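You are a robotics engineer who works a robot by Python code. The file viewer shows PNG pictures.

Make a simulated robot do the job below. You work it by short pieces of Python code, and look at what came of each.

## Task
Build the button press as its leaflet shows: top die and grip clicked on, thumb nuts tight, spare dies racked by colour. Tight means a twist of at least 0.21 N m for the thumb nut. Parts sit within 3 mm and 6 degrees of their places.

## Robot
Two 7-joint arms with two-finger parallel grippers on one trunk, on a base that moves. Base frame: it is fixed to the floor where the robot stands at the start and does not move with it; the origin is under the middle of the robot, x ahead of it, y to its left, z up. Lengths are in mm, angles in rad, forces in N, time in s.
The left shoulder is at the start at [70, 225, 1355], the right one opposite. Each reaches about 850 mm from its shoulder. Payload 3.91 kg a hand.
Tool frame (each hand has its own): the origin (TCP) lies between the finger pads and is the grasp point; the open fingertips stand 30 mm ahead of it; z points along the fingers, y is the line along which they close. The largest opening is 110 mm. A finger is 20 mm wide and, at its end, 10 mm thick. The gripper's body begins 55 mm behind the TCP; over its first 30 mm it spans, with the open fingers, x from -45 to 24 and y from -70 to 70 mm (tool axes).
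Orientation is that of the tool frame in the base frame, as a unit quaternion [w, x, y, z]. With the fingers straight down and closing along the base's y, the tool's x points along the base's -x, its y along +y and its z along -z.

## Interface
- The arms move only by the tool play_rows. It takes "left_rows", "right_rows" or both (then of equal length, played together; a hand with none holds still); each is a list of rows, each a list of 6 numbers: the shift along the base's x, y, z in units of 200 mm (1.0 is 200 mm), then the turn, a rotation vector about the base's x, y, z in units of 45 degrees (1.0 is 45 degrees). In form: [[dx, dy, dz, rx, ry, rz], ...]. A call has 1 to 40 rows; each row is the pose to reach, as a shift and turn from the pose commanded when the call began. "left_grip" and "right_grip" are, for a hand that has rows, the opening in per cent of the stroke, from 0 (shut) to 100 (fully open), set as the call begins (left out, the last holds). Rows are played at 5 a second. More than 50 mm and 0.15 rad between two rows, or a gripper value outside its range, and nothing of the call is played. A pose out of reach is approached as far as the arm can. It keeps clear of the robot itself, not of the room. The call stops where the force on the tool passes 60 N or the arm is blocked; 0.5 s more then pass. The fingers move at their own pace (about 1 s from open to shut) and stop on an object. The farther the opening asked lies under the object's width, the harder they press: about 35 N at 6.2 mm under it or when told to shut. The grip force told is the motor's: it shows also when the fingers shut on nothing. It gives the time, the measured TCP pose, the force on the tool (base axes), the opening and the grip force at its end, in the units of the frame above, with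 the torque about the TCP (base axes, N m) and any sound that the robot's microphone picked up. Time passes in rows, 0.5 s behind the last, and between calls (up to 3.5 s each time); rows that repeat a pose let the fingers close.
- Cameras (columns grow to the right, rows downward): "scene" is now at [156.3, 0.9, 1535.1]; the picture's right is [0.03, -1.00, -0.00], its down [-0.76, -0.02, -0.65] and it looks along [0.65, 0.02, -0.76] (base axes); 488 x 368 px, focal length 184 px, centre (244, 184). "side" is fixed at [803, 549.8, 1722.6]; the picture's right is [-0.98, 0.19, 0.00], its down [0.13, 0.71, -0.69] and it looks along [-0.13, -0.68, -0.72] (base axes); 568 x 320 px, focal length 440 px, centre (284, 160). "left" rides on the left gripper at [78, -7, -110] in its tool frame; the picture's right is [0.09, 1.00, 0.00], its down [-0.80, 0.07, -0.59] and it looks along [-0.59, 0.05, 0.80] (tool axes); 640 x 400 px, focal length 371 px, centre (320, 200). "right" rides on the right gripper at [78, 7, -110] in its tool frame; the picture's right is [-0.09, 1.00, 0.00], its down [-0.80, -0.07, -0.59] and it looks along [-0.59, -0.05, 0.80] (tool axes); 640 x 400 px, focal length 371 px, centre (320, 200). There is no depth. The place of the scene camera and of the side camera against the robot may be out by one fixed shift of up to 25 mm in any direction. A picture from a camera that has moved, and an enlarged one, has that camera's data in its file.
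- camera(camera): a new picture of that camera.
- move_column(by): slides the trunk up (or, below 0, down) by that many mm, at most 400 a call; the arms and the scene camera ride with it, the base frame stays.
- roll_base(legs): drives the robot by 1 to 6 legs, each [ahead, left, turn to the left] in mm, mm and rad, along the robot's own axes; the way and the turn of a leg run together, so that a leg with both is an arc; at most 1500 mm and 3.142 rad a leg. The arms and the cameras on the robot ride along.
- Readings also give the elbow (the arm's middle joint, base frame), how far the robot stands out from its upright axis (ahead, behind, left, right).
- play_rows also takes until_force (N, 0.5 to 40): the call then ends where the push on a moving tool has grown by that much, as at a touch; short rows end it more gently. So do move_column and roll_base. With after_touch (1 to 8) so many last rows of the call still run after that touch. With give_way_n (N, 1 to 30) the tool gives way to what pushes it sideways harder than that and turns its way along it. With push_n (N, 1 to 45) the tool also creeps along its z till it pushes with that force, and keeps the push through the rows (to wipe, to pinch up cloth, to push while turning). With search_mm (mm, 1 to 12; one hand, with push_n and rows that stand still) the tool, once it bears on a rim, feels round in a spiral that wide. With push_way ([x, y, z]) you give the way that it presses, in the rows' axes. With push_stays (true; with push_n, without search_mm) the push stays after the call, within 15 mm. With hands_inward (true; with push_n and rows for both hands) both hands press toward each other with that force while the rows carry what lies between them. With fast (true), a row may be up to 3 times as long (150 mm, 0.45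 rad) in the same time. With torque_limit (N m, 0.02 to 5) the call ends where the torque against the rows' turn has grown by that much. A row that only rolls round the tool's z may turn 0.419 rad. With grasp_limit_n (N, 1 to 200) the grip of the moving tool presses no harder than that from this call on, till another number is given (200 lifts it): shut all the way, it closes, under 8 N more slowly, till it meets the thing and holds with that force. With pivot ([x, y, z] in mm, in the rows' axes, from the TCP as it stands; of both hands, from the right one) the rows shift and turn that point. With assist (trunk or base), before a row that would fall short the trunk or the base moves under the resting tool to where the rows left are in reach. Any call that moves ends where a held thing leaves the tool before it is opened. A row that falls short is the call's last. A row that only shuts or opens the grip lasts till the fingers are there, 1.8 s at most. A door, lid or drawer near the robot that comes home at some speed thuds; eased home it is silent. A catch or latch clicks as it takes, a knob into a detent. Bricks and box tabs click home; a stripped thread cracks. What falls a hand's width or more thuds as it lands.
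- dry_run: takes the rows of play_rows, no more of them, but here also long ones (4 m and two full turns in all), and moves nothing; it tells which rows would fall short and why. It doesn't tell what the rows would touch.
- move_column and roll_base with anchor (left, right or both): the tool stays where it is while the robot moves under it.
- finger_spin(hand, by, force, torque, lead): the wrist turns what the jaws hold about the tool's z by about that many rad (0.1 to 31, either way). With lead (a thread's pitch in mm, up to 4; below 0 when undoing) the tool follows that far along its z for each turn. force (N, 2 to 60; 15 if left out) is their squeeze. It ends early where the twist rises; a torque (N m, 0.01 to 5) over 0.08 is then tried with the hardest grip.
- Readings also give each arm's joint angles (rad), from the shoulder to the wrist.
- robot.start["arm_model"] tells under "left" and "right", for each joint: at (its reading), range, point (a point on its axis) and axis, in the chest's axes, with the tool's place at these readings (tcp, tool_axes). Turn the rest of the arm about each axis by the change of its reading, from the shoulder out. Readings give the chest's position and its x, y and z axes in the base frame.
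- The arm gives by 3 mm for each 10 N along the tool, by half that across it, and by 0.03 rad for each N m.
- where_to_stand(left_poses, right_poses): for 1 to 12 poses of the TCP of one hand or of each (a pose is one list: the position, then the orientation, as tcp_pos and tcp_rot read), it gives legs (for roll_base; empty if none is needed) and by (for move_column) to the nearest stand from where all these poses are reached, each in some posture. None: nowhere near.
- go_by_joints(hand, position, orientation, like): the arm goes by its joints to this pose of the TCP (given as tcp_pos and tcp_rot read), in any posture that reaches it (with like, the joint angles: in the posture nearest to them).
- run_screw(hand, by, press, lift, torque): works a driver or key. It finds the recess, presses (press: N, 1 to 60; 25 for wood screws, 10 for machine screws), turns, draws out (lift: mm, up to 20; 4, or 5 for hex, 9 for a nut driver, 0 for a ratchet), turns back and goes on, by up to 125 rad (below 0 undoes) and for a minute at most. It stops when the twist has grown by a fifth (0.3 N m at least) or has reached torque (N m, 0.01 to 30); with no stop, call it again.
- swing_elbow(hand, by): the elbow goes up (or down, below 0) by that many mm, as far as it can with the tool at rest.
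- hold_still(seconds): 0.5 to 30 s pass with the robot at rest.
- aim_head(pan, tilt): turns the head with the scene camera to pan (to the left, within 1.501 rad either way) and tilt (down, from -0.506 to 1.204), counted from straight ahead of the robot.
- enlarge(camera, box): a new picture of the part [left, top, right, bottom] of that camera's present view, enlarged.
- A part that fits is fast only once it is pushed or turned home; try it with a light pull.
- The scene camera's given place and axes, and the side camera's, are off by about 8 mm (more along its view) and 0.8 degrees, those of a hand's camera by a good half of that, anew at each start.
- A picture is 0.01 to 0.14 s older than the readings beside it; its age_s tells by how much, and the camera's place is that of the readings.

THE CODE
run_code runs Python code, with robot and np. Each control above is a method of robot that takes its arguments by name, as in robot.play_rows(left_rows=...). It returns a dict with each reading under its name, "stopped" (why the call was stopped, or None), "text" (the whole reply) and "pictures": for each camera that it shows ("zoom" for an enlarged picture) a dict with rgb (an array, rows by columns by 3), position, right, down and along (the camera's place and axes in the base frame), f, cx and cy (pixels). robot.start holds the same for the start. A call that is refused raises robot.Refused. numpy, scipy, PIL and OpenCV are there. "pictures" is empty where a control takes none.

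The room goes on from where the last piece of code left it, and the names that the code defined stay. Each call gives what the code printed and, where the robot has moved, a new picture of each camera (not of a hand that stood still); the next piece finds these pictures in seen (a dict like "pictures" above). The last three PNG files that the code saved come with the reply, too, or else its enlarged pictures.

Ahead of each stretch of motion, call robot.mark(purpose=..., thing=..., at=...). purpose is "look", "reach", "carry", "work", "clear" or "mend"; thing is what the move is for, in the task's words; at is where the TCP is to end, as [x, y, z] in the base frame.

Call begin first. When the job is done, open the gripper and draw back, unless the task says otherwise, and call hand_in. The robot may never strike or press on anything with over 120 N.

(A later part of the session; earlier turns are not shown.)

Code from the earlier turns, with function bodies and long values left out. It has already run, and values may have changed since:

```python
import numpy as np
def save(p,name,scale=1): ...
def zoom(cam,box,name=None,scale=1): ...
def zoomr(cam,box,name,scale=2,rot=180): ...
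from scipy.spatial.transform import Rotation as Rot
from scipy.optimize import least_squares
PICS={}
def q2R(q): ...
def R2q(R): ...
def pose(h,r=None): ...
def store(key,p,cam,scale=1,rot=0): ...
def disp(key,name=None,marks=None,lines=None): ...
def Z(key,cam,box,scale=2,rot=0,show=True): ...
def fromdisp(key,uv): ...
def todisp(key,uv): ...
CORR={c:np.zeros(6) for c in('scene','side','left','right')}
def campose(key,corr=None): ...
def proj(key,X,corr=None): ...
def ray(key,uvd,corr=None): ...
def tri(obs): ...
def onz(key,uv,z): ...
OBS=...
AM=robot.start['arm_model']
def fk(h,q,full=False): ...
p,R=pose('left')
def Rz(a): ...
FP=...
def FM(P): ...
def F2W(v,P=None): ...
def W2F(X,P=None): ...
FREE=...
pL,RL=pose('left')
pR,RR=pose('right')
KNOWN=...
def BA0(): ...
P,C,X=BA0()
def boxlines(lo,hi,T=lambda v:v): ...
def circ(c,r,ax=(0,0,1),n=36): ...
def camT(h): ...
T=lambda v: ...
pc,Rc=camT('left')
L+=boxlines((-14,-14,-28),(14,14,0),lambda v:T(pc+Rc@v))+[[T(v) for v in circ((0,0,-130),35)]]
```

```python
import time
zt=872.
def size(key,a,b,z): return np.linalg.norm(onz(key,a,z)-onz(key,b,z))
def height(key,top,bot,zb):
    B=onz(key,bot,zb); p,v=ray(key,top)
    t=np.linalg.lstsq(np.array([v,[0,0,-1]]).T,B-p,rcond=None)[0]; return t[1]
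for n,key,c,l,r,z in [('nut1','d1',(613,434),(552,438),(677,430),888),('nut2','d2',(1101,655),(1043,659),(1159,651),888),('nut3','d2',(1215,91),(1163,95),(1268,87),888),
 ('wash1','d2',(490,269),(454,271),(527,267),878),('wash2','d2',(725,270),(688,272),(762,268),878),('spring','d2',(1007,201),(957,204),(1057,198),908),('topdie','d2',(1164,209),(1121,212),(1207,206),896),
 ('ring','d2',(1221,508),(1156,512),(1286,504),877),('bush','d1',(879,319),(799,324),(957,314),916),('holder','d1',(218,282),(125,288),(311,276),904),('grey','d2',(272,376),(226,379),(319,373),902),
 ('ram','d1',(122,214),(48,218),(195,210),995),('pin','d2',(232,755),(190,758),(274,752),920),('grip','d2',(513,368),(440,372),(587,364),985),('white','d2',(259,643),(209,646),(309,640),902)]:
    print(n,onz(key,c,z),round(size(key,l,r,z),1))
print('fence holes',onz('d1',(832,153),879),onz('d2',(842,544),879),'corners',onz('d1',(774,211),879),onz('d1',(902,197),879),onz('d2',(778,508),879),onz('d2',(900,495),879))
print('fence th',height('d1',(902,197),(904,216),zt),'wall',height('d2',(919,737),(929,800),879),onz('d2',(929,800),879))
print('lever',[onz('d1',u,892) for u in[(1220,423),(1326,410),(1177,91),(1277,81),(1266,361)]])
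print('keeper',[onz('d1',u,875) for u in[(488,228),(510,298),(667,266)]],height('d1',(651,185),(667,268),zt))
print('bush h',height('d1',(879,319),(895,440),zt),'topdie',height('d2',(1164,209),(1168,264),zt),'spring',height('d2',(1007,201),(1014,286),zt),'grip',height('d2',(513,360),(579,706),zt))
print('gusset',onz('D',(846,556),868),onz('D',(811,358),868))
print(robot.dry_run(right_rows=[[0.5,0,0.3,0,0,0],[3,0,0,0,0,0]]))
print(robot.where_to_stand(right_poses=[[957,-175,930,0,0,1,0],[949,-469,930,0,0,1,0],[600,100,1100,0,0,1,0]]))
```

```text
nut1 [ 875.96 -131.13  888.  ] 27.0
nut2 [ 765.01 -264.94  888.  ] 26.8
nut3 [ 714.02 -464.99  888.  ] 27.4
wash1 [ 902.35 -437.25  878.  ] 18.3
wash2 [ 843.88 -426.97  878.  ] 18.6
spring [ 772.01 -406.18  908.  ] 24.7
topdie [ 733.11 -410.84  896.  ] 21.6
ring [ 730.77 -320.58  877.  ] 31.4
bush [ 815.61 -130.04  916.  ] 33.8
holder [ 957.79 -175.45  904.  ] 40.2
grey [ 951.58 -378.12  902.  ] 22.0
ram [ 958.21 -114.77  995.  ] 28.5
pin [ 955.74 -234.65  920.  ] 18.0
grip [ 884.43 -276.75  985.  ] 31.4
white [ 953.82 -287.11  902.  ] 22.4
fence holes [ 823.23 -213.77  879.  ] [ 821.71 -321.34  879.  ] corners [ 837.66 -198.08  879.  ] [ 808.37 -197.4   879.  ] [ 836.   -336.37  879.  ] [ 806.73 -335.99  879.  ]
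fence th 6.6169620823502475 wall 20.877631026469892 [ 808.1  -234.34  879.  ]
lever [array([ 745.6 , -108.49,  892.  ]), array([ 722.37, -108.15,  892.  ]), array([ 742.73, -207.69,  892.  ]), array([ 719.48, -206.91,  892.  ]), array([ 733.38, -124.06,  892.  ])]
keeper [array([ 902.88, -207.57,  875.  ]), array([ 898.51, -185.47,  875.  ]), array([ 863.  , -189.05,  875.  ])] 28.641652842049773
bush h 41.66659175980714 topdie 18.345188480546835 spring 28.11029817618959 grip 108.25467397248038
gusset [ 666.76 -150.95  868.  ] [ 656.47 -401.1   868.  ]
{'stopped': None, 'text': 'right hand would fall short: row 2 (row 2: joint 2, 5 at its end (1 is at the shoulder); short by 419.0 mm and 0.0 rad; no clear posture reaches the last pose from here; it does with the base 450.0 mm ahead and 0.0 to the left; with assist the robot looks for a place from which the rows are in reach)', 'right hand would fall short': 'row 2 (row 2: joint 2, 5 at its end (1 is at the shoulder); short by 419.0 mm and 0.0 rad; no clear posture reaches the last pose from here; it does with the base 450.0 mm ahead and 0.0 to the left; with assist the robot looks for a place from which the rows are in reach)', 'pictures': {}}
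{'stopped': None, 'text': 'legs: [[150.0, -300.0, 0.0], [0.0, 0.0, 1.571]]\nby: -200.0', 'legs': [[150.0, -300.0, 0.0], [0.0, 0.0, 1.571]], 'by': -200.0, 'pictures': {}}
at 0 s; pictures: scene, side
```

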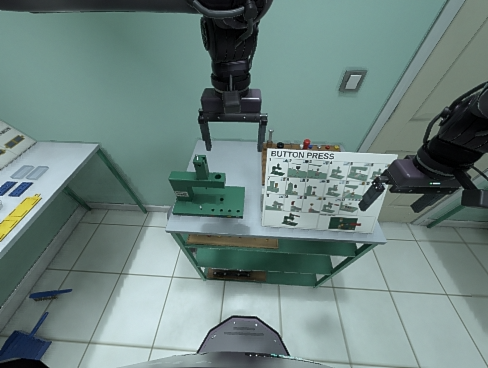

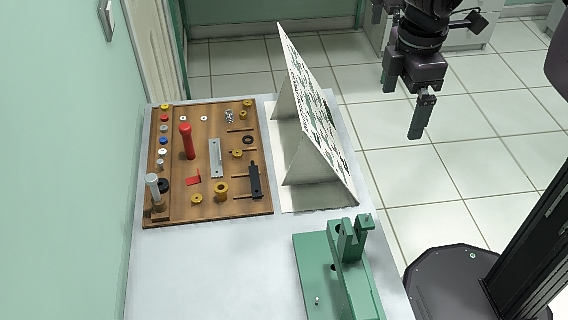

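```python
import os,shutil
print(os.cpu_count(),shutil.which('gcc'),shutil.which('cc'))
ZERO={h:fk(h,np.zeros(7),True) for h in('left','right')}
LIM=np.array(AM['right']['range'])
def rodr(a,th):
    K=np.array([[0,-a[2],a[1]],[a[2],0,-a[0]],[-a[1],a[0],0]])
    return np.eye(3)+np.sin(th)[:,None,None]*K+(1-np.cos(th))[:,None,None]*(K@K)
def bfk(h,Q):
    P0,R0,pts,ax=ZERO[h]; N=len(Q); R=np.tile(np.eye(3),(N,1,1)); t=np.zeros((N,3)); ps=[];as_=[]
    for i in range(7):
        ps.append(R@pts[i]+t); as_.append(R@ax[i]); Ri=rodr(ax[i],Q[:,i])
        t=t+np.einsum('nij,nj->ni',R,pts[i]-Ri@pts[i]); R=R@Ri
    return R@P0+t,R@R0,np.stack(ps,1),np.stack(as_,1)
def rerr(Rd,R):
    return Rot.from_matrix(Rd@np.swapaxes(R,-1,-2)).as_rotvec()
def bik(h,Pd,Rd,Q,it=40,marg=0.03):
    Q=Q.copy(); lo=LIM[:,0]+marg; hi=LIM[:,1]-marg
    for k in range(it):
        P,R,ps,ax=bfk(h,Q); e=np.concatenate([(Pd-P)/250,rerr(Rd,R)],1)
        J=np.concatenate([np.cross(ax,P[:,None]-ps)/250,ax],2).transpose(0,2,1)
        for rep in range(2):
            d=np.einsum('nji,nj->ni',J,np.linalg.solve(J@J.transpose(0,2,1)+(0.01 if k<it*0.6 else 1e-4)*np.eye(6),e[...,None])[...,0])
            blk=((Q<=lo+1e-9)&(d<0))|((Q>=hi-1e-9)&(d>0))
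            if rep==0: J=J*(~blk)[:,None,:]
        d*=np.minimum(1,0.5/(abs(d).max(1,keepdims=True)+1e-9)); Q=np.clip(Q+d,lo,hi)
    P,R,ps,ax=bfk(h,Q); err=np.linalg.norm(Pd-P,axis=1)+250*np.linalg.norm(rerr(Rd,R),axis=1)
    return Q,err,ps
def ori(th,psi,cam='under'):
    th=np.radians(th);psi=np.radians(psi)
    z=np.array([np.sin(th)*np.cos(psi),np.sin(th)*np.sin(psi),-np.cos(th)]); x=np.array([-np.cos(th)*np.cos(psi),-np.cos(th)*np.sin(psi),-np.sin(th)])
    if cam=='over': x=-x
    return np.array([x,np.cross(z,x),z]).T
def sdbox(X,lo,hi):
    lo=np.array(lo,float);hi=np.array(hi,float); q=abs(X-(lo+hi)/2)-(hi-lo)/2
    return np.linalg.norm(np.maximum(q,0),axis=-1)+np.minimum(q.max(-1),0)
def sdcyl(X,c,r,z0,z1):
    q=np.stack([np.hypot(X[...,0]-c[0],X[...,1]-c[1])-r,abs(X[...,2]-(z0+z1)/2)-(z1-z0)/2],-1)
    return np.linalg.norm(np.maximum(q,0),axis=-1)+np.minimum(q.max(-1),0)
LEAF=dict(o=np.array([492.8,-61.5,868.]),yaw=-0.047)
def sdleaf(X):
    Y=(X-LEAF['o'])@Rz(LEAF['yaw']); a=np.radians(60); 
    B=np.stack([Y[...,0]*np.cos(a)+Y[...,2]*np.sin(a),Y[...,1],-Y[...,0]*np.sin(a)+Y[...,2]*np.cos(a)],-1)
    d=np.minimum(sdbox(B,(0,-417,-4),(299,2,1)),sdbox(Y,(0,-417,-5),(190,2,3)))
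    for yg in(-82,-332):
        n=np.array([220,0,52.]);n/=np.linalg.norm(n)
        g=np.maximum(np.maximum(B[...,2],(Y-np.array([182,0,0]))@n),abs(Y[...,1]-yg)-3); d=np.minimum(d,g)
    return d
ZT=872.
PARTS={ # name: x,y,r,zbottom,ztop
'nut1':[876,-131.1,13.8,ZT,888],'nut2':[765,-265,13.8,ZT,888],'nut3':[714,-465,13.8,ZT,888],'wash1':[902.3,-437,9.2,ZT,878],'wash2':[843.9,-427,9.2,ZT,878],
'spring':[772,-406,12.4,ZT,904],'topdie':[733,-410.8,11,ZT,893],'ring':[730.8,-320.6,16,ZT,877],'bush':[815.6,-130,17,ZT,915],'holder':[957.7,-175,20,888,904.5],
'grey':[951.6,-378.2,11,888,902],'white':[953.8,-287.1,11,888,902],'blue':[952.6,-332.7,11,888,902],'red':[949.7,-423.4,11,888,902],'yellow':[948.8,-469,11,888,902],
'ram':[958.2,-114.8,14.3,888,995],'ramstand':[958.2,-114.8,17,888,922],'pin':[955.6,-234,9,888,920],'grip':[886,-277,16,ZT,985]}
BOXES={'fence':[(807,-336,ZT),(838,-197,879)],'fencewall':[(807,-303,ZT),(813,-232,900)],'lever':[(719,-228,ZT),(746,-108,892)],'keeper':[(860,-210,ZT),(903,-185,876)],'keeper2':[(860,-212,ZT),(868,-187,901)],
'rack':[(928,-495,ZT),(980,-85,888)],'rails':[(715,-362,ZT),(790,-118,879)]}
ASM={} # assembled things, in frame coordinates
def sdframe(X):
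    F=W2F(X); P=FP
    d=[sdbox(F,(-P['hw'],P['bR'],-20),(P['hw'],P['bL'],0)),sdbox(F,(-22.5,-22.5,100),(22.5,178,140)),sdbox(F,(-23,120,0),(23,178,141)),
       sdbox(F,(-17.3,35,140),(17.3,70,225)),sdbox(F,(-30,39,225),(-6.5,66,234.5)),sdcyl(F,(P['ta'],P['tb']),3,230,252),sdcyl(F,(-P['sa'],P['sb']),3,0,25),sdcyl(F,(P['sa'],P['sb']),3,0,25)]
    for k,v in ASM.items():
        if k in SKIP: continue
        d.append(sdbox(F,*v) if len(v)==2 else sdcyl(F,v[:2],*v[2:]))
    return np.min(d,0)
SKIP=set()
def sdparts(X):
    d=[sdcyl(X,v[:2],*v[2:]) for k,v in PARTS.items() if k not in SKIP]+[sdbox(X,*v) for k,v in BOXES.items() if k not in SKIP]
    return np.min(d,0)
def sdroom(X): return np.minimum(np.minimum(sdbox(X,(445,-530,0),(1030,315,868)),sdbox(X,(695,-505,0),(1005,-68,ZT))),1035+0.027*X[...,1]-X[...,0])
def sdall(X): return np.stack([sdleaf(X),sdframe(X),sdparts(X),sdroom(X)],-1)
def boxpts(lo,hi,st=7):
    g=[np.linspace(l,h,max(2,int(np.ceil((h-l)/st))+1)) for l,h in zip(lo,hi)]
    G=np.stack(np.meshgrid(*g,indexing='ij'),-1).reshape(-1,3)
    return G[((G==np.array(lo))|(G==np.array(hi))).any(1)]
def fingerpts(w):
    a=np.concatenate([boxpts((-10,w/2,12),(10,w/2+10,30),4),boxpts((-11,w/2,-45),(11,w/2+14,12),6),boxpts((-13,w/2,-68),(13,w/2+15,-45))])
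    return np.concatenate([a,a*[1,-1,1]])
def bodypts(h):
    pc,Rc=camT(h)
    return np.concatenate([boxpts((-24,-56,-103),(24,56,-54)),boxpts((-45,-20,-103),(-24,20,-58)),boxpts((-15,-15,-30),(15,15,2))@Rc.T+pc,boxpts((30,-10,-130),(75,10,-115))]+[circ((0,0,z),37) for z in(-108,-120,-132,-144,-156)]+[circ((0,0,z),46) for z in(-170,-190,-210)])
BP={h:bodypts(h) for h in('left','right')}
def gclear(h,p,R,w):
    return sdall(BP[h]@R.T+p).min(0), sdall(fingerpts(w)@R.T+p).min(0)
def armspheres(ps):
    S=[];r=[]
    for a,b,ra,rb,n in[(1,3,52,56,6),(3,4,56,46,8),(4,5,50,48,3)]:
        for t in np.linspace(0,1,n): S.append(ps[:,a]*(1-t)+ps[:,b]*t); r.append(ra*(1-t)+rb*t if (a!=3 or t in(0,1)) else 45)
    return np.stack(S,1),np.array(r)
def chest(st): return np.array([st[0],st[1],st[3]])+Rz(st[2])@np.array([3.6,-1.2,0]),Rz(st[2])
RNG=np.random.default_rng(0); SEEDS=RNG.uniform(LIM[:,0],LIM[:,1],(400,7))
def sols(h,p,R,st,n=60,seeds=None):
    c,Rc=chest(st); Q,err,ps=bik(h,(p-c)@Rc,Rc.T@R,SEEDS[:n] if seeds is None else seeds)
    ok=err<0.5; Q=Q[ok]; ps=ps[ok]
    if not len(Q): return Q,np.zeros(0),np.zeros(0),ps
    pw=ps@Rc.T+c; S,r=armspheres(pw); cl=(sdall(S).min(-1)-r).min(1)
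    Sc,_=armspheres(ps); self_=(sdbox(Sc[:,5:],(-100,-150,-900),(130,150,230))-r[5:]).min(1)
    lm=np.minimum(Q-LIM[:,0],LIM[:,1]-Q).min(1)
    return Q,np.minimum(cl,self_+10),lm,pw
t0=time.time()
o=sols('right',np.array([957,-175,930.]),ori(0,0),(180,-100,0.8,1250)); print(len(o[0]),o[1],o[2],time.time()-t0)
# gripper clearance for the work under the arm
def tcp_for(G,R,d): return np.array(G,float)-R[:,2]*d   # G lies d ahead of the TCP
for cam in('under','over'):
  for th in(35,40,45,50,55,60,70):
    out=[]
    for c,w in((10,44),(30,44),(24,28),(42,28),(62,24),(80,24)):
        R=Rz(FP['yaw'])@ori(th,0,cam); p=tcp_for(F2W((0,0,c)),R,24); b,f=gclear('right',p,R,w); out.append((round(b[1]),round(f[1])))
    print(cam,th,out)
```

```text
2 None None
36 [ 25.19  25.19  25.23  25.2   25.21  25.21  25.31  25.31 -35.49 -44.68  25.29  25.2   25.19 -35.49  25.26  25.17  25.26  25.26  25.26  25.26  21.44 -41.32
  25.26  17.05  25.31  25.25  25.2   25.2   25.26  25.31  25.31  25.2  -44.63 -41.31  25.3   25.23] [0.03 0.03 0.03 0.03 0.04 0.04 0.03 0.03 0.03 0.17 0.03 0.03 0.03 0.03 0.03 0.2  0.03 0.03 0.03 0.03 0.12 0.15 0.03 0.05 0.06 0.07 0.03 0.03 0.03 0.1  0.14
 0.03 0.17 0.15 0.19 0.03] 0.17285895347595215
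under 35 [(-8, -1), (-12, 9), (-12, 12), (-7, 5), (3, -5), (8, -12)]
under 40 [(-2, -1), (-4, 15), (-4, 13), (-4, 9), (8, -1), (14, -9)]
under 45 [(4, -1), (4, 19), (4, 13), (4, 14), (11, 2), (17, -8)]
under 50 [(12, -2), (11, 18), (11, 12), (11, 19), (15, 4), (22, -7)]
under 55 [(20, -2), (19, 18), (19, 12), (19, 24), (20, 7), (28, -5)]
under 60 [(28, -2), (26, 18), (26, 12), (26, 28), (26, 11), (33, -3)]
under 70 [(16, -1), (32, 19), (29, 13), (37, 31), (39, 17), (41, 1)]
over 35 [(9, -1), (3, 9), (3, 12), (3, 5), (3, -5), (8, -12)]
over 40 [(17, -1), (9, 15), (9, 13), (9, 9), (9, -1), (14, -9)]
over 45 [(19, -1), (16, 19), (16, 13), (16, 14), (16, 2), (20, -8)]
over 50 [(23, -2), (22, 18), (23, 12), (22, 19), (22, 4), (23, -7)]
over 55 [(28, -2), (28, 18), (30, 12), (28, 24), (28, 7), (28, -5)]
over 60 [(23, -2), (35, 18), (33, 12), (33, 28), (33, 11), (33, -3)]
over 70 [(16, -1), (24, 19), (21, 13), (33, 31), (43, 17), (43, 1)]
at 0 s; pictures: none, as the robot has not moved
```

```python
def msols(h,poses,st,n=16):
    c,Rc=chest(st); M=len(poses)
    Pd=np.repeat(np.array([(p-c)@Rc for p,R in poses]),n,0); Rd=np.repeat(np.array([Rc.T@R for p,R in poses]),n,0)
    Q,err,ps=bik(h,Pd,Rd,np.tile(SEEDS[:n],(M,1)),it=30,marg=0.06)
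    ok=err<1; sc=np.full(M*n,-99.)
    if ok.any():
        pw=ps[ok]@Rc.T+c; S,r=armspheres(pw); cl=(np.minimum(np.minimum(sdleaf(S),sdframe(S)),sdroom(S))-r).min(1)
        Sc,_=armspheres(ps[ok]); self_=(sdbox(Sc[:,5:],(-100,-150,-900),(130,150,230))-r[5:]).min(1)
        sc[ok]=np.minimum(cl,self_+10)
    return sc.reshape(M,n).max(1)
def pickopts(name,zc,th,cam,w,psis=range(-180,180,30),d=24):
    global SKIP
    SKIP={name}; out=[]
    for psi in psis:
        R=ori(th,psi,cam); p=tcp_for((PARTS[name][0],PARTS[name][1],zc),R,d); b,f=gclear('right',p,R,w)
        if b.min()>6 and f[:3].min()>-1.5: out.append((psi,p,R))
    SKIP=set(); return out
def fp(G,th,psi,cam,d=24):
    R=Rz(FP['yaw'])@ori(th,psi,cam); return (psi,tcp_for(F2W(G),R,d),R)
TASK={}
for cam in('over',):
  TASK['holder']=pickopts('holder',900,45,cam,52); TASK['grey']=pickopts('grey',900,45,cam,32)
for n in('wash1','wash2'): TASK[n]=pickopts(n,883,30,'under',30)
for n in('nut1','nut2'): TASK[n]=pickopts(n,886,45,'under',38)
TASK['bush']=pickopts('bush',912,0,'under',44); TASK['spring']=pickopts('spring',896,0,'under',36); TASK['ring']=pickopts('ring',882,0,'under',42)
TASK['ram']=pickopts('ram',990,15,'under',40); TASK['topdie']=pickopts('topdie',886,60,'over',32); TASK['pin']=pickopts('pin',915,15,'under',30)
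TASK['nut3']=pickopts('nut3',886,0,'under',38); TASK['grip']=pickopts('grip',950,55,'over',38)
for n in('white','yellow'): TASK[n]=pickopts(n,900,30,'under',32)
TASK['keeper']=[(0,tcp_for((870,-199,888),ori(50,5,c),24),ori(50,5,c)) for c in('over','under')]
TASK['pl_holder']=[fp((0,0,12),45,a,'over') for a in(0,30,60,90)]
TASK['pl_top']=[fp((0,0,70),60,a,'over') for a in(0,30,60,90)]
for a in(-50,0,50):
    TASK['nutF%d'%a]=[fp((-54,74,22),45,a,'under')]; TASK['nutB%d'%a]=[fp((54,74,22),45,180+a,'under')]
TASK['pl_ram']=[fp((0,0,290),0,a,'under') for a in(0,90,180,270)]
TASK['pl_pin']=[fp((-70,53,210),90,0,c) for c in('over','under')]
TASK['pl_nut3']=[fp((-18,53,250),0,a,'under') for a in(0,90,180,270)]
TASK['pl_keep']=[fp((-30,53,240),40,180,c) for c in('over','under')]
print({k:[o[0] for o in v] for k,v in TASK.items()})
names=[k for k,v in TASK.items() for o in v]; poses=[(o[1],o[2]) for v in TASK.values() for o in v]; print(len(poses))
def score(st,h='right'):
    s=msols(h,poses,st); return {k:max([x for n,x in zip(names,s) if n==k],default=-99) for k in TASK}
t0=time.time()
for st in [(175,-100,0.5,1300),(175,-100,0.9,1300),(175,-200,0.9,1300),(175,-100,1.3,1300),(175,-200,1.3,1300)]:
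    s=score(st); print(st,{k:round(v) for k,v in s.items() if v<25},round(time.time()-t0))
```

```text
{'holder': [0], 'grey': [0, 30, 60, 90], 'wash1': [-30, 0, 30, 90], 'wash2': [-180, -150, -120, -60, -30, 0, 30, 60, 90, 120, 150], 'nut1': [-90, -60, 0, 60, 120], 'nut2': [], 'bush': [-180, -150, -120, -90, -60, -30, 0, 30, 60, 90, 120, 150], 'spring': [-180, -150, -120, -90, -60, -30, 0, 30, 60, 90, 120, 150], 'ring': [], 'ram': [-90, -60, -30, 0, 30, 60, 90], 'topdie': [-180, -60, 60, 90], 'pin': [-90, -60, 0, 30, 60], 'nut3': [-180, -150, -120, -90, -60, 0, 30, 60, 90, 120, 150], 'grip': [-120, -90, -60, -30, 0, 30, 60, 90], 'white': [90], 'yellow': [-90, -60, -30, 0, 30, 60, 90], 'keeper': [0, 0], 'pl_holder': [0, 30, 60, 90], 'pl_top': [0, 30, 60, 90], 'nutF-50': [-50], 'nutB-50': [130], 'nutF0': [0], 'nutB0': [180], 'nutF50': [50], 'nutB50': [230], 'pl_ram': [0, 90, 180, 270], 'pl_pin': [0, 0], 'pl_nut3': [0, 90, 180, 270], 'pl_keep': [180, 180]}
120
(175, -100, 0.5, 1300) {'grey': 24, 'nut1': 18, 'nut2': -99, 'ring': -99, 'white': 20, 'keeper': -7, 'nutF-50': -99, 'nutF0': -99, 'nutB0': -99, 'nutB50': -99, 'pl_pin': -99} 2
(175, -100, 0.9, 1300) {'nut2': -99, 'ring': -99, 'topdie': 23, 'white': 23, 'keeper': 20, 'nutF-50': -99, 'nutB50': -99, 'pl_pin': -99} 3
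(175, -200, 0.9, 1300) {'nut2': -99, 'ring': -99, 'white': 23, 'keeper': 22, 'nutF-50': -99, 'nutF0': -99, 'nutB0': -99, 'nutB50': -99, 'pl_pin': -99} 5
(175, -100, 1.3, 1300) {'nut2': -99, 'ring': -99, 'topdie': -12, 'white': 21, 'pl_top': 6, 'nutF-50': -99, 'nutF0': -99, 'nutB50': -99, 'pl_pin': -99} 6
(175, -200, 1.3, 1300) {'nut2': -99, 'ring': -99, 'white': 23, 'keeper': 25, 'nutF-50': -99, 'nutB50': -99, 'pl_pin': -99} 8
at 0 s; pictures: none, as the robot has not moved
```

```python
for n,key,a,b in[('r1','d1',(1010,420),(1343,390)),('r2','d1',(990,189),(1308,162)),('r3','d2',(1006,634),(1319,604)),('r4','d2',(986,403),(1285,380))]:
    A=onz(key,a,878);B=onz(key,b,878); print(n,A,B)
    BOXES[n]=[(B[0],min(A[1],B[1])-3.5,ZT),(A[0],max(A[1],B[1])+3.5,878)]
BOXES.pop('rails')
ASM.update(holder=(0,0,20,0,16),die=(0,0,11,16,29),fence=[(-69.5,59.5,0),(69.5,89.5,6.6)],wall=[(-35,59.5,0),(35,64.5,27)])
for cam in('under','over'):
  for th in(20,25,30,35,40,45,55):
    row=[]
    for psi in range(-90,91,10):
        _,p,R=fp((-54,74,22),th,psi,cam,d=26); b,f=gclear('right',p,R,34)
        row.append('%3d/%-3d'%(round(b.min()),round(f[1])))
    print(cam,th,''.join(row))
```

```text
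r1 [ 790.39 -128.46  878.  ] [ 716.55 -124.39  878.  ]
r2 [ 788.17 -197.32  878.  ] [ 714.58 -193.19  878.  ]
r3 [ 785.91 -285.5   878.  ] [ 711.99 -283.04  878.  ]
r4 [ 783.32 -366.35  878.  ] [ 709.63 -362.37  878.  ]
under 20 -20/-1 -19/2  -18/5  -12/8   -7/8   -1/8    7/8   12/8   15/8   18/8   15/5   12/2    8/0   -1/-2  -7/-2 -12/-2 -18/-2 -19/-2 -20/-2 
under 25 -21/-1 -19/2  -15/5   -9/8   -4/8    4/8   13/8   20/8   23/8   26/8   23/5   20/2   14/0    5/-2  -4/-2  -9/-2 -15/-2 -19/-2 -19/-2 
under 30 -21/-1 -18/2  -12/5   -6/7    0/7   10/7   20/7   28/7   31/7   35/7   31/6   28/2   20/0   10/-2   1/-2  -6/-2 -12/-2 -18/-2 -20/-2 
under 35 -21/-1 -17/2   -9/5   -4/6    5/6   15/6   26/6   35/6   39/7   43/7   39/6   35/2   26/0   16/-2   5/-2  -2/-2  -9/-2 -17/-2 -20/-2 
under 40 -21/-1 -15/2   -9/6   -1/6    9/6   20/6   32/6   43/6   47/6   51/6   47/6   43/3   32/0   21/-2  10/-2   1/-2  -7/-2 -15/-2 -20/-2 
under 45 -21/-1 -15/3   -8/6    2/6   14/6   25/6   37/6   49/6   55/6   59/6   55/6   50/3   38/0   26/-1  15/-2   5/-2  -4/-2 -13/-2 -20/-2 
under 55 -21/-1 -15/4   -4/5    8/5   21/5   35/5   44/5   51/5   59/5   64/5   62/5   57/4   49/1   37/-1  25/-2  14/-2   2/-2  -8/-2 -10/-2 
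over 20 -20/-1 -19/2  -18/5  -12/8   -7/8   -6/8  -10/8  -10/8  -11/8  -12/8  -12/5   -6/2   -1/0   -1/-2  -7/-2 -12/-2 -18/-2 -19/-2 -20/-2 
over 25 -21/-1 -19/2  -15/5   -9/8   -4/8    4/8    4/8    2/8    3/8    3/8    0/5   -2/2   -1/0    3/-2  -4/-2  -9/-2 -15/-2 -19/-2 -19/-2 
over 30 -21/-1 -18/2  -12/5   -6/7    0/7   10/7   18/7   17/7   18/7   19/7   16/6   13/2   10/0    8/-2   1/-2  -6/-2 -12/-2 -18/-2 -20/-2 
over 35 -21/-1 -17/2   -9/5   -4/6    5/6   15/6   26/6   28/6   29/7   28/7   26/6   24/2   21/0   16/-2   5/-2  -2/-2  -9/-2 -17/-2 -20/-2 
over 40 -21/-1 -15/2   -9/6   -1/6    9/6   20/6   32/6   43/6   43/6   42/6   40/6   36/3   31/0   21/-2  10/-2   1/-2  -7/-2 -15/-2 -20/-2 
over 45 -21/-1 -15/3   -8/6    2/6   14/6   25/6   37/6   49/6   59/6   58/6   55/6   50/3   38/0   26/-1  15/-2   5/-2  -4/-2 -13/-2 -20/-2 
over 55 -21/-1 -15/4   -4/5    8/5   21/5   35/5   48/5   52/5   52/5   52/5   52/5   52/4   50/1   37/-1  25/-2  14/-2   2/-2  -8/-2 -10/-2
at 0 s; pictures: none, as the robot has not moved
```

```python
ASM.clear()
TASK['nut2']=pickopts('nut2',886,40,'under',36)+pickopts('nut2',886,40,'over',36); TASK['nut1']=pickopts('nut1',886,40,'under',36)+pickopts('nut1',886,40,'over',36)
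TASK['ring']=pickopts('ring',879,0,'under',40); TASK['white']=pickopts('white',900,30,'under',32)+pickopts('white',900,30,'over',32)
for a in(-50,0,50):
    TASK['nutF%d'%a]=[fp((-54,74,22),40,a,c) for c in('under','over')]; TASK['nutB%d'%a]=[fp((54,74,22),40,180+a,c) for c in('under','over')]
TASK['pl_pin']=[fp((-70,53,210),90,a,c) for c in('over','under') for a in(0,45)]+[fp((-70,53,210),60,0,c) for c in('over','under')]
names=[k for k,v in TASK.items() for o in v]; poses=[(o[1],o[2]) for v in TASK.values() for o in v]; print(len(poses))
def score(st,h='right',n=32):
    s=msols(h,poses,st,n); return {k:max([x for n_,x in zip(names,s) if n_==k],default=-99) for k in TASK}
t0=time.time()
for hd in(0.7,1.0,1.3):
  for y in(-200,-100,0):
    for z in(1250,1355):
      st=(175,y,hd,z); s=score(st); print(st,{k:round(v) for k,v in s.items() if v<18})
print(time.time()-t0)
```

```text
162
(175, -200, 0.7, 1250) {'keeper': 14, 'nutF-50': -99, 'nutB0': -99, 'nutB50': -99}
(175, -200, 0.7, 1355) {'keeper': 17, 'nutF-50': -99, 'nutB0': -99, 'nutB50': -99}
(175, -100, 0.7, 1250) {'keeper': 8, 'nutF-50': -99, 'nutB50': -99}
(175, -100, 0.7, 1355) {'white': -99, 'keeper': -1, 'nutF-50': -99, 'nutB50': -99, 'pl_pin': -29}
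(175, 0, 0.7, 1250) {'topdie': 6, 'white': -7, 'keeper': 11, 'pl_top': -41, 'nutB50': -99, 'pl_pin': -99}
(175, 0, 0.7, 1355) {'topdie': -9, 'white': -99, 'keeper': 11, 'nutF-50': -99, 'nutB50': -99, 'pl_pin': -59}
(175, -200, 1.0, 1250) {'nutF-50': -99, 'nutB50': -99, 'pl_pin': -19}
(175, -200, 1.0, 1355) {'keeper': 16, 'nutB50': -99, 'pl_pin': -3}
(175, -100, 1.0, 1250) {'keeper': 18, 'pl_top': -33, 'nutB50': -99, 'pl_pin': -99}
(175, -100, 1.0, 1355) {'topdie': 14, 'keeper': 17, 'nutF-50': -99, 'nutB50': -99, 'pl_pin': -56}
(175, 0, 1.0, 1250) {'topdie': -15, 'white': -99, 'pl_holder': -32, 'pl_top': -41, 'nutF50': -99, 'pl_pin': -99}
(175, 0, 1.0, 1355) {'topdie': -18, 'white': -99, 'pl_pin': -42}
(175, -200, 1.3, 1250) {'pl_top': 2, 'nutF-50': -99, 'nutB50': -99, 'pl_pin': -22}
(175, -200, 1.3, 1355) {'nutF-50': -99, 'pl_pin': -25}
(175, -100, 1.3, 1250) {'topdie': -2, 'white': -1, 'pl_holder': -40, 'pl_top': -41}
(175, -100, 1.3, 1355) {'topdie': -10, 'white': -99, 'nutB50': -99}
(175, 0, 1.3, 1250) {'grey': 17, 'topdie': -10, 'nut3': 16, 'white': -99, 'pl_holder': -32, 'pl_top': -41, 'nutF0': -99, 'nutF50': -99, 'pl_ram': -99, 'pl_pin': -99}
(175, 0, 1.3, 1355) {'topdie': -14, 'white': -99, 'yellow': -99, 'keeper': 13, 'pl_top': 13, 'pl_ram': -99, 'pl_pin': -40, 'pl_nut3': -99}
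55.8922700881958
at 0 s; pictures: none, as the robot has not moved
```

```python
G7=np.linspace(-2.98,2.98,100); G6=np.linspace(-1.99,1.99,41)
def aik(h,P,Rt,G7=G7):
    s=1 if h=='left' else -1; P0,R0,pts,ax=ZERO[h]; S=pts[1]
    R7=Rt@R0.T; W=P-R7@(P0-pts[5])
    R6=R7@rodr(np.array([0,0,s]),-G7)
    def g(R6,q6):
        c,sn=np.cos(q6)[...,None],np.sin(q6)[...,None]
        x=R6[...,0]*c-R6[...,2]*sn; z=R6[...,0]*sn+R6[...,2]*c
        v=W+75*z-S; L2=(v*v).sum(-1)
        k=(L2-(18.9**2+285**2+21.1**2+300**2))/2/np.hypot(85101,11683)
        q4=0.1364+np.arccos(np.clip(k,-1,1)); vx=-18.9+21.1*np.cos(q4)-300*np.sin(q4)
        return (v*x).sum(-1)-vx,x,z,v,q4,vx,k
    f=g(R6[:,None],G6[None,:]+0*G7[:,None])[0]
    i,j=np.nonzero(f[:,:-1]*f[:,1:]<0)
    if not len(i): return np.zeros((0,7))
    a,b=G6[j],G6[j+1]; fa=f[i,j]; R6=R6[i]
    for _ in range(9):
        m=(a+b)/2; fm=g(R6,m)[0]; sm=fm*fa>0; a=np.where(sm,m,a); b=np.where(sm,b,m)
    q6=(a+b)/2; _,x,z,v,q4,vx,k=g(R6,q6)
    vz=-285-21.1*np.sin(q4)-300*np.cos(q4); zf=(v-vx[:,None]*x)/vz[:,None]; zf/=np.linalg.norm(zf,axis=1,keepdims=True); yf=np.cross(zf,x)
    q5=s*np.arctan2(-(z*yf).sum(1),(z*zf).sum(1))
    R3=np.stack([x,yf,zf],-1)@rodr(np.array([0,1.,0]),q4)
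    out=[]
    be=np.arcsin(np.clip(-R3[:,1,2],-1,1)); al=np.arctan2(R3[:,0,2],R3[:,2,2]); ga=np.arctan2(R3[:,1,0],R3[:,1,1])
    wrap=lambda t:(t+np.pi)%(2*np.pi)-np.pi
    for A,B,C in((al,be,ga),(al+np.pi,np.pi-be,ga+np.pi)):
        out.append(np.stack([wrap(-A),wrap(s*B),wrap(s*C),q4,q5,q6,G7[i]],1)[abs(k)<1])
    Q=np.concatenate(out); return Q[((Q>LIM[:,0]+0.02)&(Q<LIM[:,1]-0.02)).all(1)]
def sols(h,p,R,st,parts=True,G=G7):
    c,Rc=chest(st); Q=aik(h,(p-c)@Rc,Rc.T@R,G)
    if not len(Q): return Q,np.zeros(0),np.zeros(0),np.zeros((0,7,3))
    _,_,ps,_=bfk(h,Q); pw=ps@Rc.T+c; S,r=armspheres(pw)
    d=np.minimum(np.minimum(sdleaf(S),sdframe(S)),sdroom(S))
    if parts: d=np.minimum(d,sdparts(S))
    cl=(d-r).min(1); Sc,_=armspheres(ps); self_=(sdbox(Sc[:,5:],(-100,-150,-900),(130,150,230))-r[5:]).min(1)
    return Q,np.minimum(cl,self_+10),np.minimum(Q-LIM[:,0],LIM[:,1]-Q).min(1),pw
for h in('left','right'):
    P,R=fk(h,AM[h]['at']); Q=aik(h,P,R); P2,R2,_,_=bfk(h,Q); print(len(Q),abs(P2-P).max(),abs(R2-R).max(),abs(Q-AM[h]['at']).max(1).min())
def score(st,h='right'):
    out={}
    for k,v in TASK.items():
        b=-99
        for o in v:
            Q,cl,lm,_=sols(h,o[1],o[2],st,False)
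            if len(Q): b=max(b,np.minimum(cl,lm*150).max())
        out[k]=b
    return out
t0=time.time()
for hd in(0.7,1.0,1.3):
  for y in(-280,-200,-100,0):
    for z in(1250,1355):
      st=(175,y,hd,z); s=score(st); print(st,{k:round(v) for k,v in s.items() if v<18})
print(time.time()-t0)
```

```text
4 3.1521486411267006 0.0002802987892240655 0.1335547257303591
3 2.143533329831257 0.00025891576790913995 0.09724801103378095
(175, -280, 0.7, 1250) {'nutF-50': -99, 'nutB-50': 3, 'nutF0': 10, 'nutB0': -99, 'nutB50': -99, 'pl_ram': 15, 'pl_nut3': -99}
(175, -280, 0.7, 1355) {'nutF-50': -99, 'nutB-50': -99, 'nutF0': -99, 'nutB0': -99, 'nutB50': -99, 'pl_nut3': -99, 'pl_keep': 10}
(175, -200, 0.7, 1250) {'keeper': 14, 'nutF-50': -99, 'nutF0': 16, 'nutB0': -99, 'nutB50': -99}
(175, -200, 0.7, 1355) {'keeper': 17, 'nutF-50': -99, 'nutB0': -99, 'nutB50': -99}
(175, -100, 0.7, 1250) {'keeper': 10, 'nutF-50': -99, 'nutF0': 9, 'nutB0': 10, 'nutB50': -99, 'pl_pin': 11}
(175, -100, 0.7, 1355) {'white': -99, 'keeper': 1, 'nutF-50': -99, 'nutB50': -99, 'pl_pin': -26}
(175, 0, 0.7, 1250) {'topdie': 7, 'white': -10, 'keeper': 12, 'pl_holder': 15, 'pl_top': -32, 'nutF-50': 8, 'nutF0': 15, 'nutB50': -99, 'pl_pin': -99}
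(175, 0, 0.7, 1355) {'topdie': -5, 'white': -99, 'keeper': 11, 'nutF-50': -99, 'nutB50': -99, 'pl_pin': -58}
(175, -280, 1.0, 1250) {'nutF-50': 9, 'nutF0': 13, 'nutB0': -99, 'nutB50': -99}
(175, -280, 1.0, 1355) {'nutF-50': -99, 'nutB0': -99, 'nutB50': -99}
(175, -200, 1.0, 1250) {'pl_top': 16, 'nutF-50': -99, 'nutB0': 14, 'nutB50': -99, 'pl_pin': 7}
(175, -200, 1.0, 1355) {'keeper': 15, 'nutB50': -99, 'pl_pin': -5}
(175, -100, 1.0, 1250) {'topdie': 6, 'pl_holder': 12, 'pl_top': 3, 'nutF-50': 5, 'nutB50': -99, 'pl_ram': 13, 'pl_pin': -99}
(175, -100, 1.0, 1355) {'topdie': 16, 'keeper': 16, 'nutF-50': 3, 'nutF0': 16, 'nutB50': -99, 'pl_pin': -56}
(175, 0, 1.0, 1250) {'topdie': -14, 'white': -99, 'pl_holder': 4, 'pl_top': -41, 'nutF-50': 17, 'nutF0': 17, 'nutF50': -99, 'nutB50': 15, 'pl_pin': -99}
(175, 0, 1.0, 1355) {'topdie': -30, 'white': -99, 'keeper': 17, 'nutF-50': 11, 'nutF0': 14, 'nutB50': 13, 'pl_ram': 14, 'pl_pin': -41}
(175, -280, 1.3, 1250) {'nutF-50': 15, 'nutF0': 16, 'nutB0': 15, 'nutB50': -99, 'pl_ram': 13, 'pl_pin': 6}
(175, -280, 1.3, 1355) {'nutB50': -99, 'pl_pin': 7}
(175, -200, 1.3, 1250) {'pl_top': 3, 'nutF-50': -99, 'nutF0': 14, 'nutB50': -99, 'pl_pin': -22}
(175, -200, 1.3, 1355) {'nutF-50': -99, 'nutF0': 18, 'nutB50': 4, 'pl_pin': -33}
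(175, -100, 1.3, 1250) {'topdie': -1, 'white': 2, 'pl_holder': 3, 'pl_top': -41, 'nutF-50': 8, 'nutF0': -99, 'nutF50': 8, 'nutB50': 7, 'pl_pin': 8}
(175, -100, 1.3, 1355) {'topdie': -12, 'white': -99, 'nutF-50': 6, 'nutF0': 11, 'nutB50': 3, 'pl_pin': 7}
(175, 0, 1.3, 1250) {'topdie': -10, 'white': -99, 'pl_holder': -31, 'pl_top': -40, 'nutF-50': -99, 'nutF0': -99, 'nutF50': -99, 'pl_ram': -99, 'pl_pin': -99, 'pl_nut3': 9}
(175, 0, 1.3, 1355) {'topdie': -14, 'white': -99, 'yellow': -99, 'keeper': -34, 'pl_top': 12, 'nutF-50': 15, 'pl_ram': -99, 'pl_pin': -99, 'pl_nut3': -99}
25.455803394317627
at 0 s; pictures: none, as the robot has not moved
```

```python
def aik(h,P,Rt,n7=90,n6=60):
    s=1 if h=='left' else -1; P0,R0,pts,ax=ZERO[h]; S=pts[1]
    G7=np.linspace(-2.99,2.99,n7); G6=np.linspace(-1.99,1.99,n6)
    R7=Rt@R0.T; W=P-R7@(P0-pts[5])
    def g(q7,q6):
        c7,s7=np.cos(-s*q7)[...,None],np.sin(-s*q7)[...,None]; x6=R7[:,0]*c7+R7[:,1]*s7; z6=R7[:,2]
        c,sn=np.cos(q6)[...,None],np.sin(q6)[...,None]
        x=x6*c-z6*sn; z=x6*sn+z6*c
        v=W+75*z-S; L2=(v*v).sum(-1)
        k=(L2-(18.9**2+285**2+21.1**2+300**2))/2/np.hypot(85101,11683)
        q4=0.1364+np.arccos(np.clip(k,-1,1)); vx=-18.9+21.1*np.cos(q4)-300*np.sin(q4)
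        return (v*x).sum(-1)-vx,x,z,v,q4,vx,k
    f=g(G7[:,None],G6[None,:])[0]
    i,j=np.nonzero(f[:,:-1]*f[:,1:]<0); i2,j2=np.nonzero(f[:-1]*f[1:]<0)
    if not len(i)+len(i2): return np.zeros((0,7))
    a=np.stack([np.r_[G7[i],G7[i2]],np.r_[G6[j],G6[j2]]],1); b=np.stack([np.r_[G7[i],G7[i2+1]],np.r_[G6[j+1],G6[j2]]],1); fa=np.r_[f[i,j],f[i2,j2]]
    for _ in range(7):
        m=(a+b)/2; sm=(g(m[:,0],m[:,1])[0]*fa>0)[:,None]; a=np.where(sm,m,a); b=np.where(sm,b,m)
    q7,q6=((a+b)/2).T; _,x,z,v,q4,vx,k=g(q7,q6)
    vz=-285-21.1*np.sin(q4)-300*np.cos(q4); zf=(v-vx[:,None]*x)/vz[:,None]; zf/=np.linalg.norm(zf,axis=1,keepdims=True); yf=np.cross(zf,x)
    q5=s*np.arctan2(-(z*yf).sum(1),(z*zf).sum(1))
    R3=np.stack([x,yf,zf],-1)@rodr(np.array([0,1.,0]),q4)
    out=[]
    be=np.arcsin(np.clip(-R3[:,1,2],-1,1)); al=np.arctan2(R3[:,0,2],R3[:,2,2]); ga=np.arctan2(R3[:,1,0],R3[:,1,1])
    wrap=lambda t:(t+np.pi)%(2*np.pi)-np.pi
    for A,B,C in((al,be,ga),(al+np.pi,np.pi-be,ga+np.pi)):
        out.append(np.stack([wrap(-A),wrap(s*B),wrap(s*C),q4,q5,q6,q7],1)[abs(k)<1])
    Q=np.concatenate(out); return Q[((Q>LIM[:,0]+0.01)&(Q<LIM[:,1]-0.01)).all(1)]
def sols(h,p,R,st,parts=True):
    c,Rc=chest(st); Q=aik(h,(p-c)@Rc,Rc.T@R)
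    if not len(Q): return Q,np.zeros(0),np.zeros(0),np.zeros((0,7,3))
    _,_,ps,_=bfk(h,Q); pw=ps@Rc.T+c; S,r=armspheres(pw)
    d=np.minimum(np.minimum(sdleaf(S),sdframe(S)),sdroom(S))
    if parts: d=np.minimum(d,sdparts(S))
    cl=(d-r).min(1); Sc,_=armspheres(ps); self_=(sdbox(Sc[:,5:],(-100,-150,-900),(130,150,230))-r[5:]).min(1)
    return Q,np.minimum(cl,self_+10),np.minimum(Q-LIM[:,0],LIM[:,1]-Q).min(1),pw
def listopts(st,keys=None,h='right'):
  for k,v in TASK.items():
    if keys and k not in keys: continue
    s=''
    for o in v:
        Q,cl,lm,pw=sols(h,o[1],o[2],st)
        s+=' %d%s:'%(o[0],'u' if o[2][2,0]<=1e-6 else 'o')+('%d(%d..%d,%.2f)'%(len(Q),cl.min(),cl.max(),lm.max()) if len(Q) else '-')
    print(k,s)
listopts((175,-250,1.1,1300))
```

```text
holder  0o:105(-47..74,0.92)
grey  0o:122(-47..74,0.68) 30o:147(-48..66,0.72) 60o:116(-53..63,0.45) 90o:52(-33..20,0.49)
wash1  -30u:145(-47..78,0.75) 0u:134(-47..79,0.63) 30u:150(-57..72,0.65) 90u:102(-55..42,0.36)
wash2  -180u:7(0..23,0.15) -150u:27(16..38,0.23) -120u:57(-46..48,0.48) -60u:111(-47..75,0.60) -30u:131(-47..63,0.61) 0u:122(-47..50,0.50) 30u:99(-47..64,0.59) 60u:96(-58..68,0.68) 90u:63(16..77,0.63) 120u:41(18..54,0.73) 150u:54(-1..36,0.54)
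nut1  -90u:47(-58..37,0.31) -60u:70(-58..41,0.32) -30u:85(-58..63,0.43) 0u:94(-47..36,0.76) 30u:109(-47..61,0.73) 60u:151(-47..46,0.83) 120u:44(-48..24,0.73) -90o:37(-58..37,0.19) -60o:67(-58..40,0.32) -30o:87(-58..62,0.42) 0o:93(-47..41,0.76) 30o:108(-47..61,0.73) 60o:152(-47..46,0.84) 120o:35(-47..24,0.42)
nut2  -120u:18(19..43,0.41) -90u:19(-46..26,0.32) -60u:31(-46..-10,0.18) 60u:70(-47..28,0.57) 90u:55(-41..65,0.65) -120o:13(19..46,0.15) -90o:18(-41..25,0.32) -60o:33(-46..-10,0.17) 60o:71(-46..30,0.57) 90o:52(-39..64,0.65)
bush  -180u:55(-39..84,0.44) -150u:56(-47..85,0.44) -120u:60(-46..86,0.44) -90u:59(-46..84,0.45) -60u:60(-45..84,0.43) -30u:54(-46..84,0.43) 0u:53(-47..83,0.43) 30u:57(-46..84,0.41) 60u:49(-45..85,0.41) 90u:60(-46..86,0.42) 120u:58(-47..85,0.45) 150u:59(-46..83,0.44)
spring  -180u:63(-45..85,0.57) -150u:65(-45..85,0.57) -120u:63(-45..85,0.58) -90u:62(-44..85,0.57) -60u:58(-44..85,0.57) -30u:58(-43..85,0.56) 0u:51(-43..83,0.46) 30u:60(-43..85,0.48) 60u:63(-43..85,0.57) 90u:64(-44..85,0.58) 120u:62(-44..85,0.57) 150u:62(-45..85,0.57)
ring  -180u:63(-47..50,0.54) -150u:64(-46..50,0.53) -120u:64(-47..50,0.53) -90u:66(-47..50,0.54) -60u:66(-47..50,0.50) -30u:56(-47..50,0.46) 0u:55(-47..50,0.46) 30u:58(-47..50,0.54) 60u:64(-46..50,0.53) 90u:64(-47..50,0.53) 120u:65(-46..50,0.54) 150u:61(-47..50,0.54)
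ram  -90u:61(-48..27,0.28) -60u:85(-56..54,0.46) -30u:84(-58..73,0.53) 0u:96(-58..80,0.53) 30u:98(-58..72,0.48) 60u:96(-58..51,0.49) 90u:107(-58..24,0.37)
topdie  -180o:6(3..4,0.15) -60o:28(-47..-34,0.17) 60o:5(62..65,0.08) 90o:16(49..56,0.13)
pin  -90u:84(-53..26,0.42) -60u:102(-58..53,0.53) 0u:132(-57..79,0.54) 30u:122(-58..71,0.79) 60u:109(-58..50,0.81)
nut3  -180u:59(-47..40,0.61) -150u:61(-47..40,0.62) -120u:61(-47..40,0.61) -90u:62(-47..40,0.61) -60u:52(-47..39,0.61) 0u:50(-47..40,0.40) 30u:62(-47..40,0.55) 60u:61(-47..41,0.60) 90u:61(-47..41,0.61) 120u:61(-47..40,0.61) 150u:60(-47..40,0.61)
grip  -120o:3(0..9,0.02) -90o:22(24..34,0.45) -60o:45(-46..31,0.31) -30o:85(-47..43,0.49) 0o:112(-51..26,0.47) 30o:131(-47..54,0.58) 60o:83(-47..70,0.64) 90o:51(27..57,0.47)
white  90u:104(-54..22,0.92) 90o:103(-54..22,0.90)
yellow  -90u:130(-57..27,0.54) -60u:186(-56..66,0.63) -30u:157(-47..75,0.78) 0u:145(-58..74,0.75) 30u:176(-58..82,0.69) 60u:167(-57..52,0.40) 90u:47(-24..22,0.39)
keeper  0o:72(-58..26,0.60) 0u:72(-59..27,0.60)
pl_holder  0o:27(-50..81,0.13) 30o:60(-90..73,0.50) 60o:44(-70..25,0.47) 90o:31(-56..-30,0.56)
pl_top  0o:- 30o:39(-74..7,0.32) 60o:31(-72..39,0.37) 90o:29(-52..-48,0.44)
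nutF-50  -50u:2(46..77,0.02) -50o:2(45..46,0.01)
nutB-50  130u:76(-57..74,0.81) 130o:78(-57..74,0.76)
nutF0  0u:35(-5..116,0.13) 0o:32(-5..116,0.12)
nutB0  180u:33(-8..40,0.17) 180o:35(-9..41,0.18)
nutF50  50u:75(-86..80,0.71) 50o:76(-82..79,0.71)
nutB50  230u:- 230o:-
pl_ram  0u:7(127..172,0.18) 90u:7(125..172,0.18) 180u:6(130..173,0.18) 270u:5(130..174,0.19)
pl_pin  0o:- 45o:20(-91..82,0.28) 0u:- 45u:20(-96..76,0.38) 0o:- 0u:-
pl_nut3  0u:8(121..167,0.21) 90u:8(119..167,0.21) 180u:8(127..167,0.24) 270u:9(113..167,0.22)
pl_keep  180o:11(71..78,0.21) 180u:14(65..79,0.30)
at 0 s; pictures: none, as the robot has not moved
```

```python
print('legs',onz('s3',(268,495),0),onz('s3',(806,531),0),'base',onz('s3',(402,663),262),onz('s3',(520,668),262))
def placeopts(G,th,w,psis,cam='over',d=24,skip=()):
    out=[]
    for a in psis:
        o=fp(G,th,a,cam,d); b,f=gclear('right',o[1],o[2],w)
        if b.min()>6 and f[1]>0: out.append(o)
    return out
PS=range(-180,180,20)
J={}
def job(name,pk,zc,w,G,ths,psis=PS):
    J[name]=[(th,pickopts(pk,zc,th,'over',w+10,PS),placeopts(G,th,w+6,psis)) for th in ths]
job('holder','holder',901,40,(0,0,14),(45,55)); job('grey','grey',900,22,(0,0,28),(45,55))
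job('washF','wash1',882,18,(-54,74,18),(30,40)); job('washB','wash2',882,18,(54,74,18),(30,40))
job('nutF','nut1',886,27,(-54,74,30),(40,)); job('nutB','nut2',886,27,(54,74,30),(40,))
job('bush','bush',914,34,(0,0,152),(30,45)); job('spring','spring',896,25,(0,0,170),(30,45)); job('ring','ring',882,31,(0,0,186),(20,30,45))
job('ram','ram',990,28,(0,0,290),(30,45)); job('top','topdie',886,22,(0,0,66),(50,60))
job('nut3','nut3',886,27,(-18,53,258),(0,)); job('white','white',900,22,(-54,-73,14),(30,45)); job('red','red',900,22,(-54,28,14),(30,45))
def qual(h,o,st):
    Q,cl,lm,_=sols(h,o[1],o[2],st,False)
    return np.minimum(cl,lm*150).max() if len(Q) else -99
def jscore(st,verbose=False):
    out={}
    for n,v in J.items():
        best=(-99,)
        for th,pk,pl in v:
            if not pk or not pl: continue
            a=[qual('right',o,st) for o in pk]; b=[qual('right',o,st) for o in pl]
            s=min(max(a),max(b))
            if verbose: print(n,th,'pick',{o[0]:round(x) for o,x in zip(pk,a) if x>20},'place',{o[0]:round(x) for o,x in zip(pl,b) if x>20})
            if s>best[0]: best=(round(s),th)
        out[n]=best[0]
    return out
t0=time.time()
for st in[(170,y,hd,z) for hd in(0.7,1.0,1.3) for y in(-300,-200) for z in(1300,1380)]:
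    print(st,jscore(st))
print(time.time()-t0)
```

```text
legs [484.98 297.22   0.  ] [ 460.21 -514.6    -0.  ] base [259.85  63.89 262.  ] [259.16 -70.36 262.  ]
(170, -300, 0.7, 1300) {'holder': 44, 'grey': 62, 'washF': 46, 'washB': -99, 'nutF': 46, 'nutB': -99, 'bush': 59, 'spring': 81, 'ring': 56, 'ram': 57, 'top': 66, 'nut3': -99, 'white': 47, 'red': 57}
(170, -300, 0.7, 1380) {'holder': 36, 'grey': 67, 'washF': 42, 'washB': -99, 'nutF': 45, 'nutB': -99, 'bush': 60, 'spring': 75, 'ring': 65, 'ram': 63, 'top': 68, 'nut3': -99, 'white': 20, 'red': 64}
(170, -200, 0.7, 1300) {'holder': 42, 'grey': 49, 'washF': 59, 'washB': 23, 'nutF': 44, 'nutB': 23, 'bush': 44, 'spring': 73, 'ring': 60, 'ram': 56, 'top': 54, 'nut3': 42, 'white': 16, 'red': 65}
(170, -200, 0.7, 1380) {'holder': 55, 'grey': 56, 'washF': 66, 'washB': 43, 'nutF': 49, 'nutB': 31, 'bush': 53, 'spring': 70, 'ring': 48, 'ram': 64, 'top': 54, 'nut3': 44, 'white': 4, 'red': 63}
(170, -300, 1.0, 1300) {'holder': 34, 'grey': 49, 'washF': 62, 'washB': 37, 'nutF': 35, 'nutB': 28, 'bush': 61, 'spring': 63, 'ring': 68, 'ram': 62, 'top': 48, 'nut3': 32, 'white': 33, 'red': 61}
(170, -300, 1.0, 1380) {'holder': 50, 'grey': 59, 'washF': 77, 'washB': 39, 'nutF': 53, 'nutB': 26, 'bush': 64, 'spring': 74, 'ring': 77, 'ram': 67, 'top': 51, 'nut3': 42, 'white': 46, 'red': 73}
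(170, -200, 1.0, 1300) {'holder': 35, 'grey': 36, 'washF': 58, 'washB': 47, 'nutF': 44, 'nutB': 38, 'bush': 63, 'spring': 61, 'ring': 60, 'ram': 72, 'top': 30, 'nut3': 40, 'white': 15, 'red': 50}
(170, -200, 1.0, 1380) {'holder': 51, 'grey': 54, 'washF': 63, 'washB': 49, 'nutF': 61, 'nutB': 53, 'bush': 68, 'spring': 63, 'ring': 72, 'ram': 74, 'top': 37, 'nut3': 44, 'white': 34, 'red': 53}
(170, -300, 1.3, 1300) {'holder': 37, 'grey': 39, 'washF': 52, 'washB': 42, 'nutF': 48, 'nutB': 35, 'bush': 70, 'spring': 63, 'ring': 72, 'ram': 83, 'top': 28, 'nut3': 24, 'white': 17, 'red': 46}
(170, -300, 1.3, 1380) {'holder': 48, 'grey': 56, 'washF': 73, 'washB': 48, 'nutF': 60, 'nutB': 50, 'bush': 66, 'spring': 68, 'ring': 68, 'ram': 95, 'top': 38, 'nut3': 36, 'white': 36, 'red': 60}
(170, -200, 1.3, 1300) {'holder': 38, 'grey': 38, 'washF': 48, 'washB': 37, 'nutF': 33, 'nutB': 34, 'bush': 73, 'spring': 73, 'ring': 75, 'ram': 76, 'top': 41, 'nut3': 32, 'white': 16, 'red': 38}
(170, -200, 1.3, 1380) {'holder': 52, 'grey': 50, 'washF': 63, 'washB': 59, 'nutF': 56, 'nutB': 44, 'bush': 82, 'spring': 82, 'ring': 78, 'ram': 87, 'top': 47, 'nut3': 38, 'white': -99, 'red': 50}
50.91565203666687
at 0 s; pictures: none, as the robot has not moved
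```

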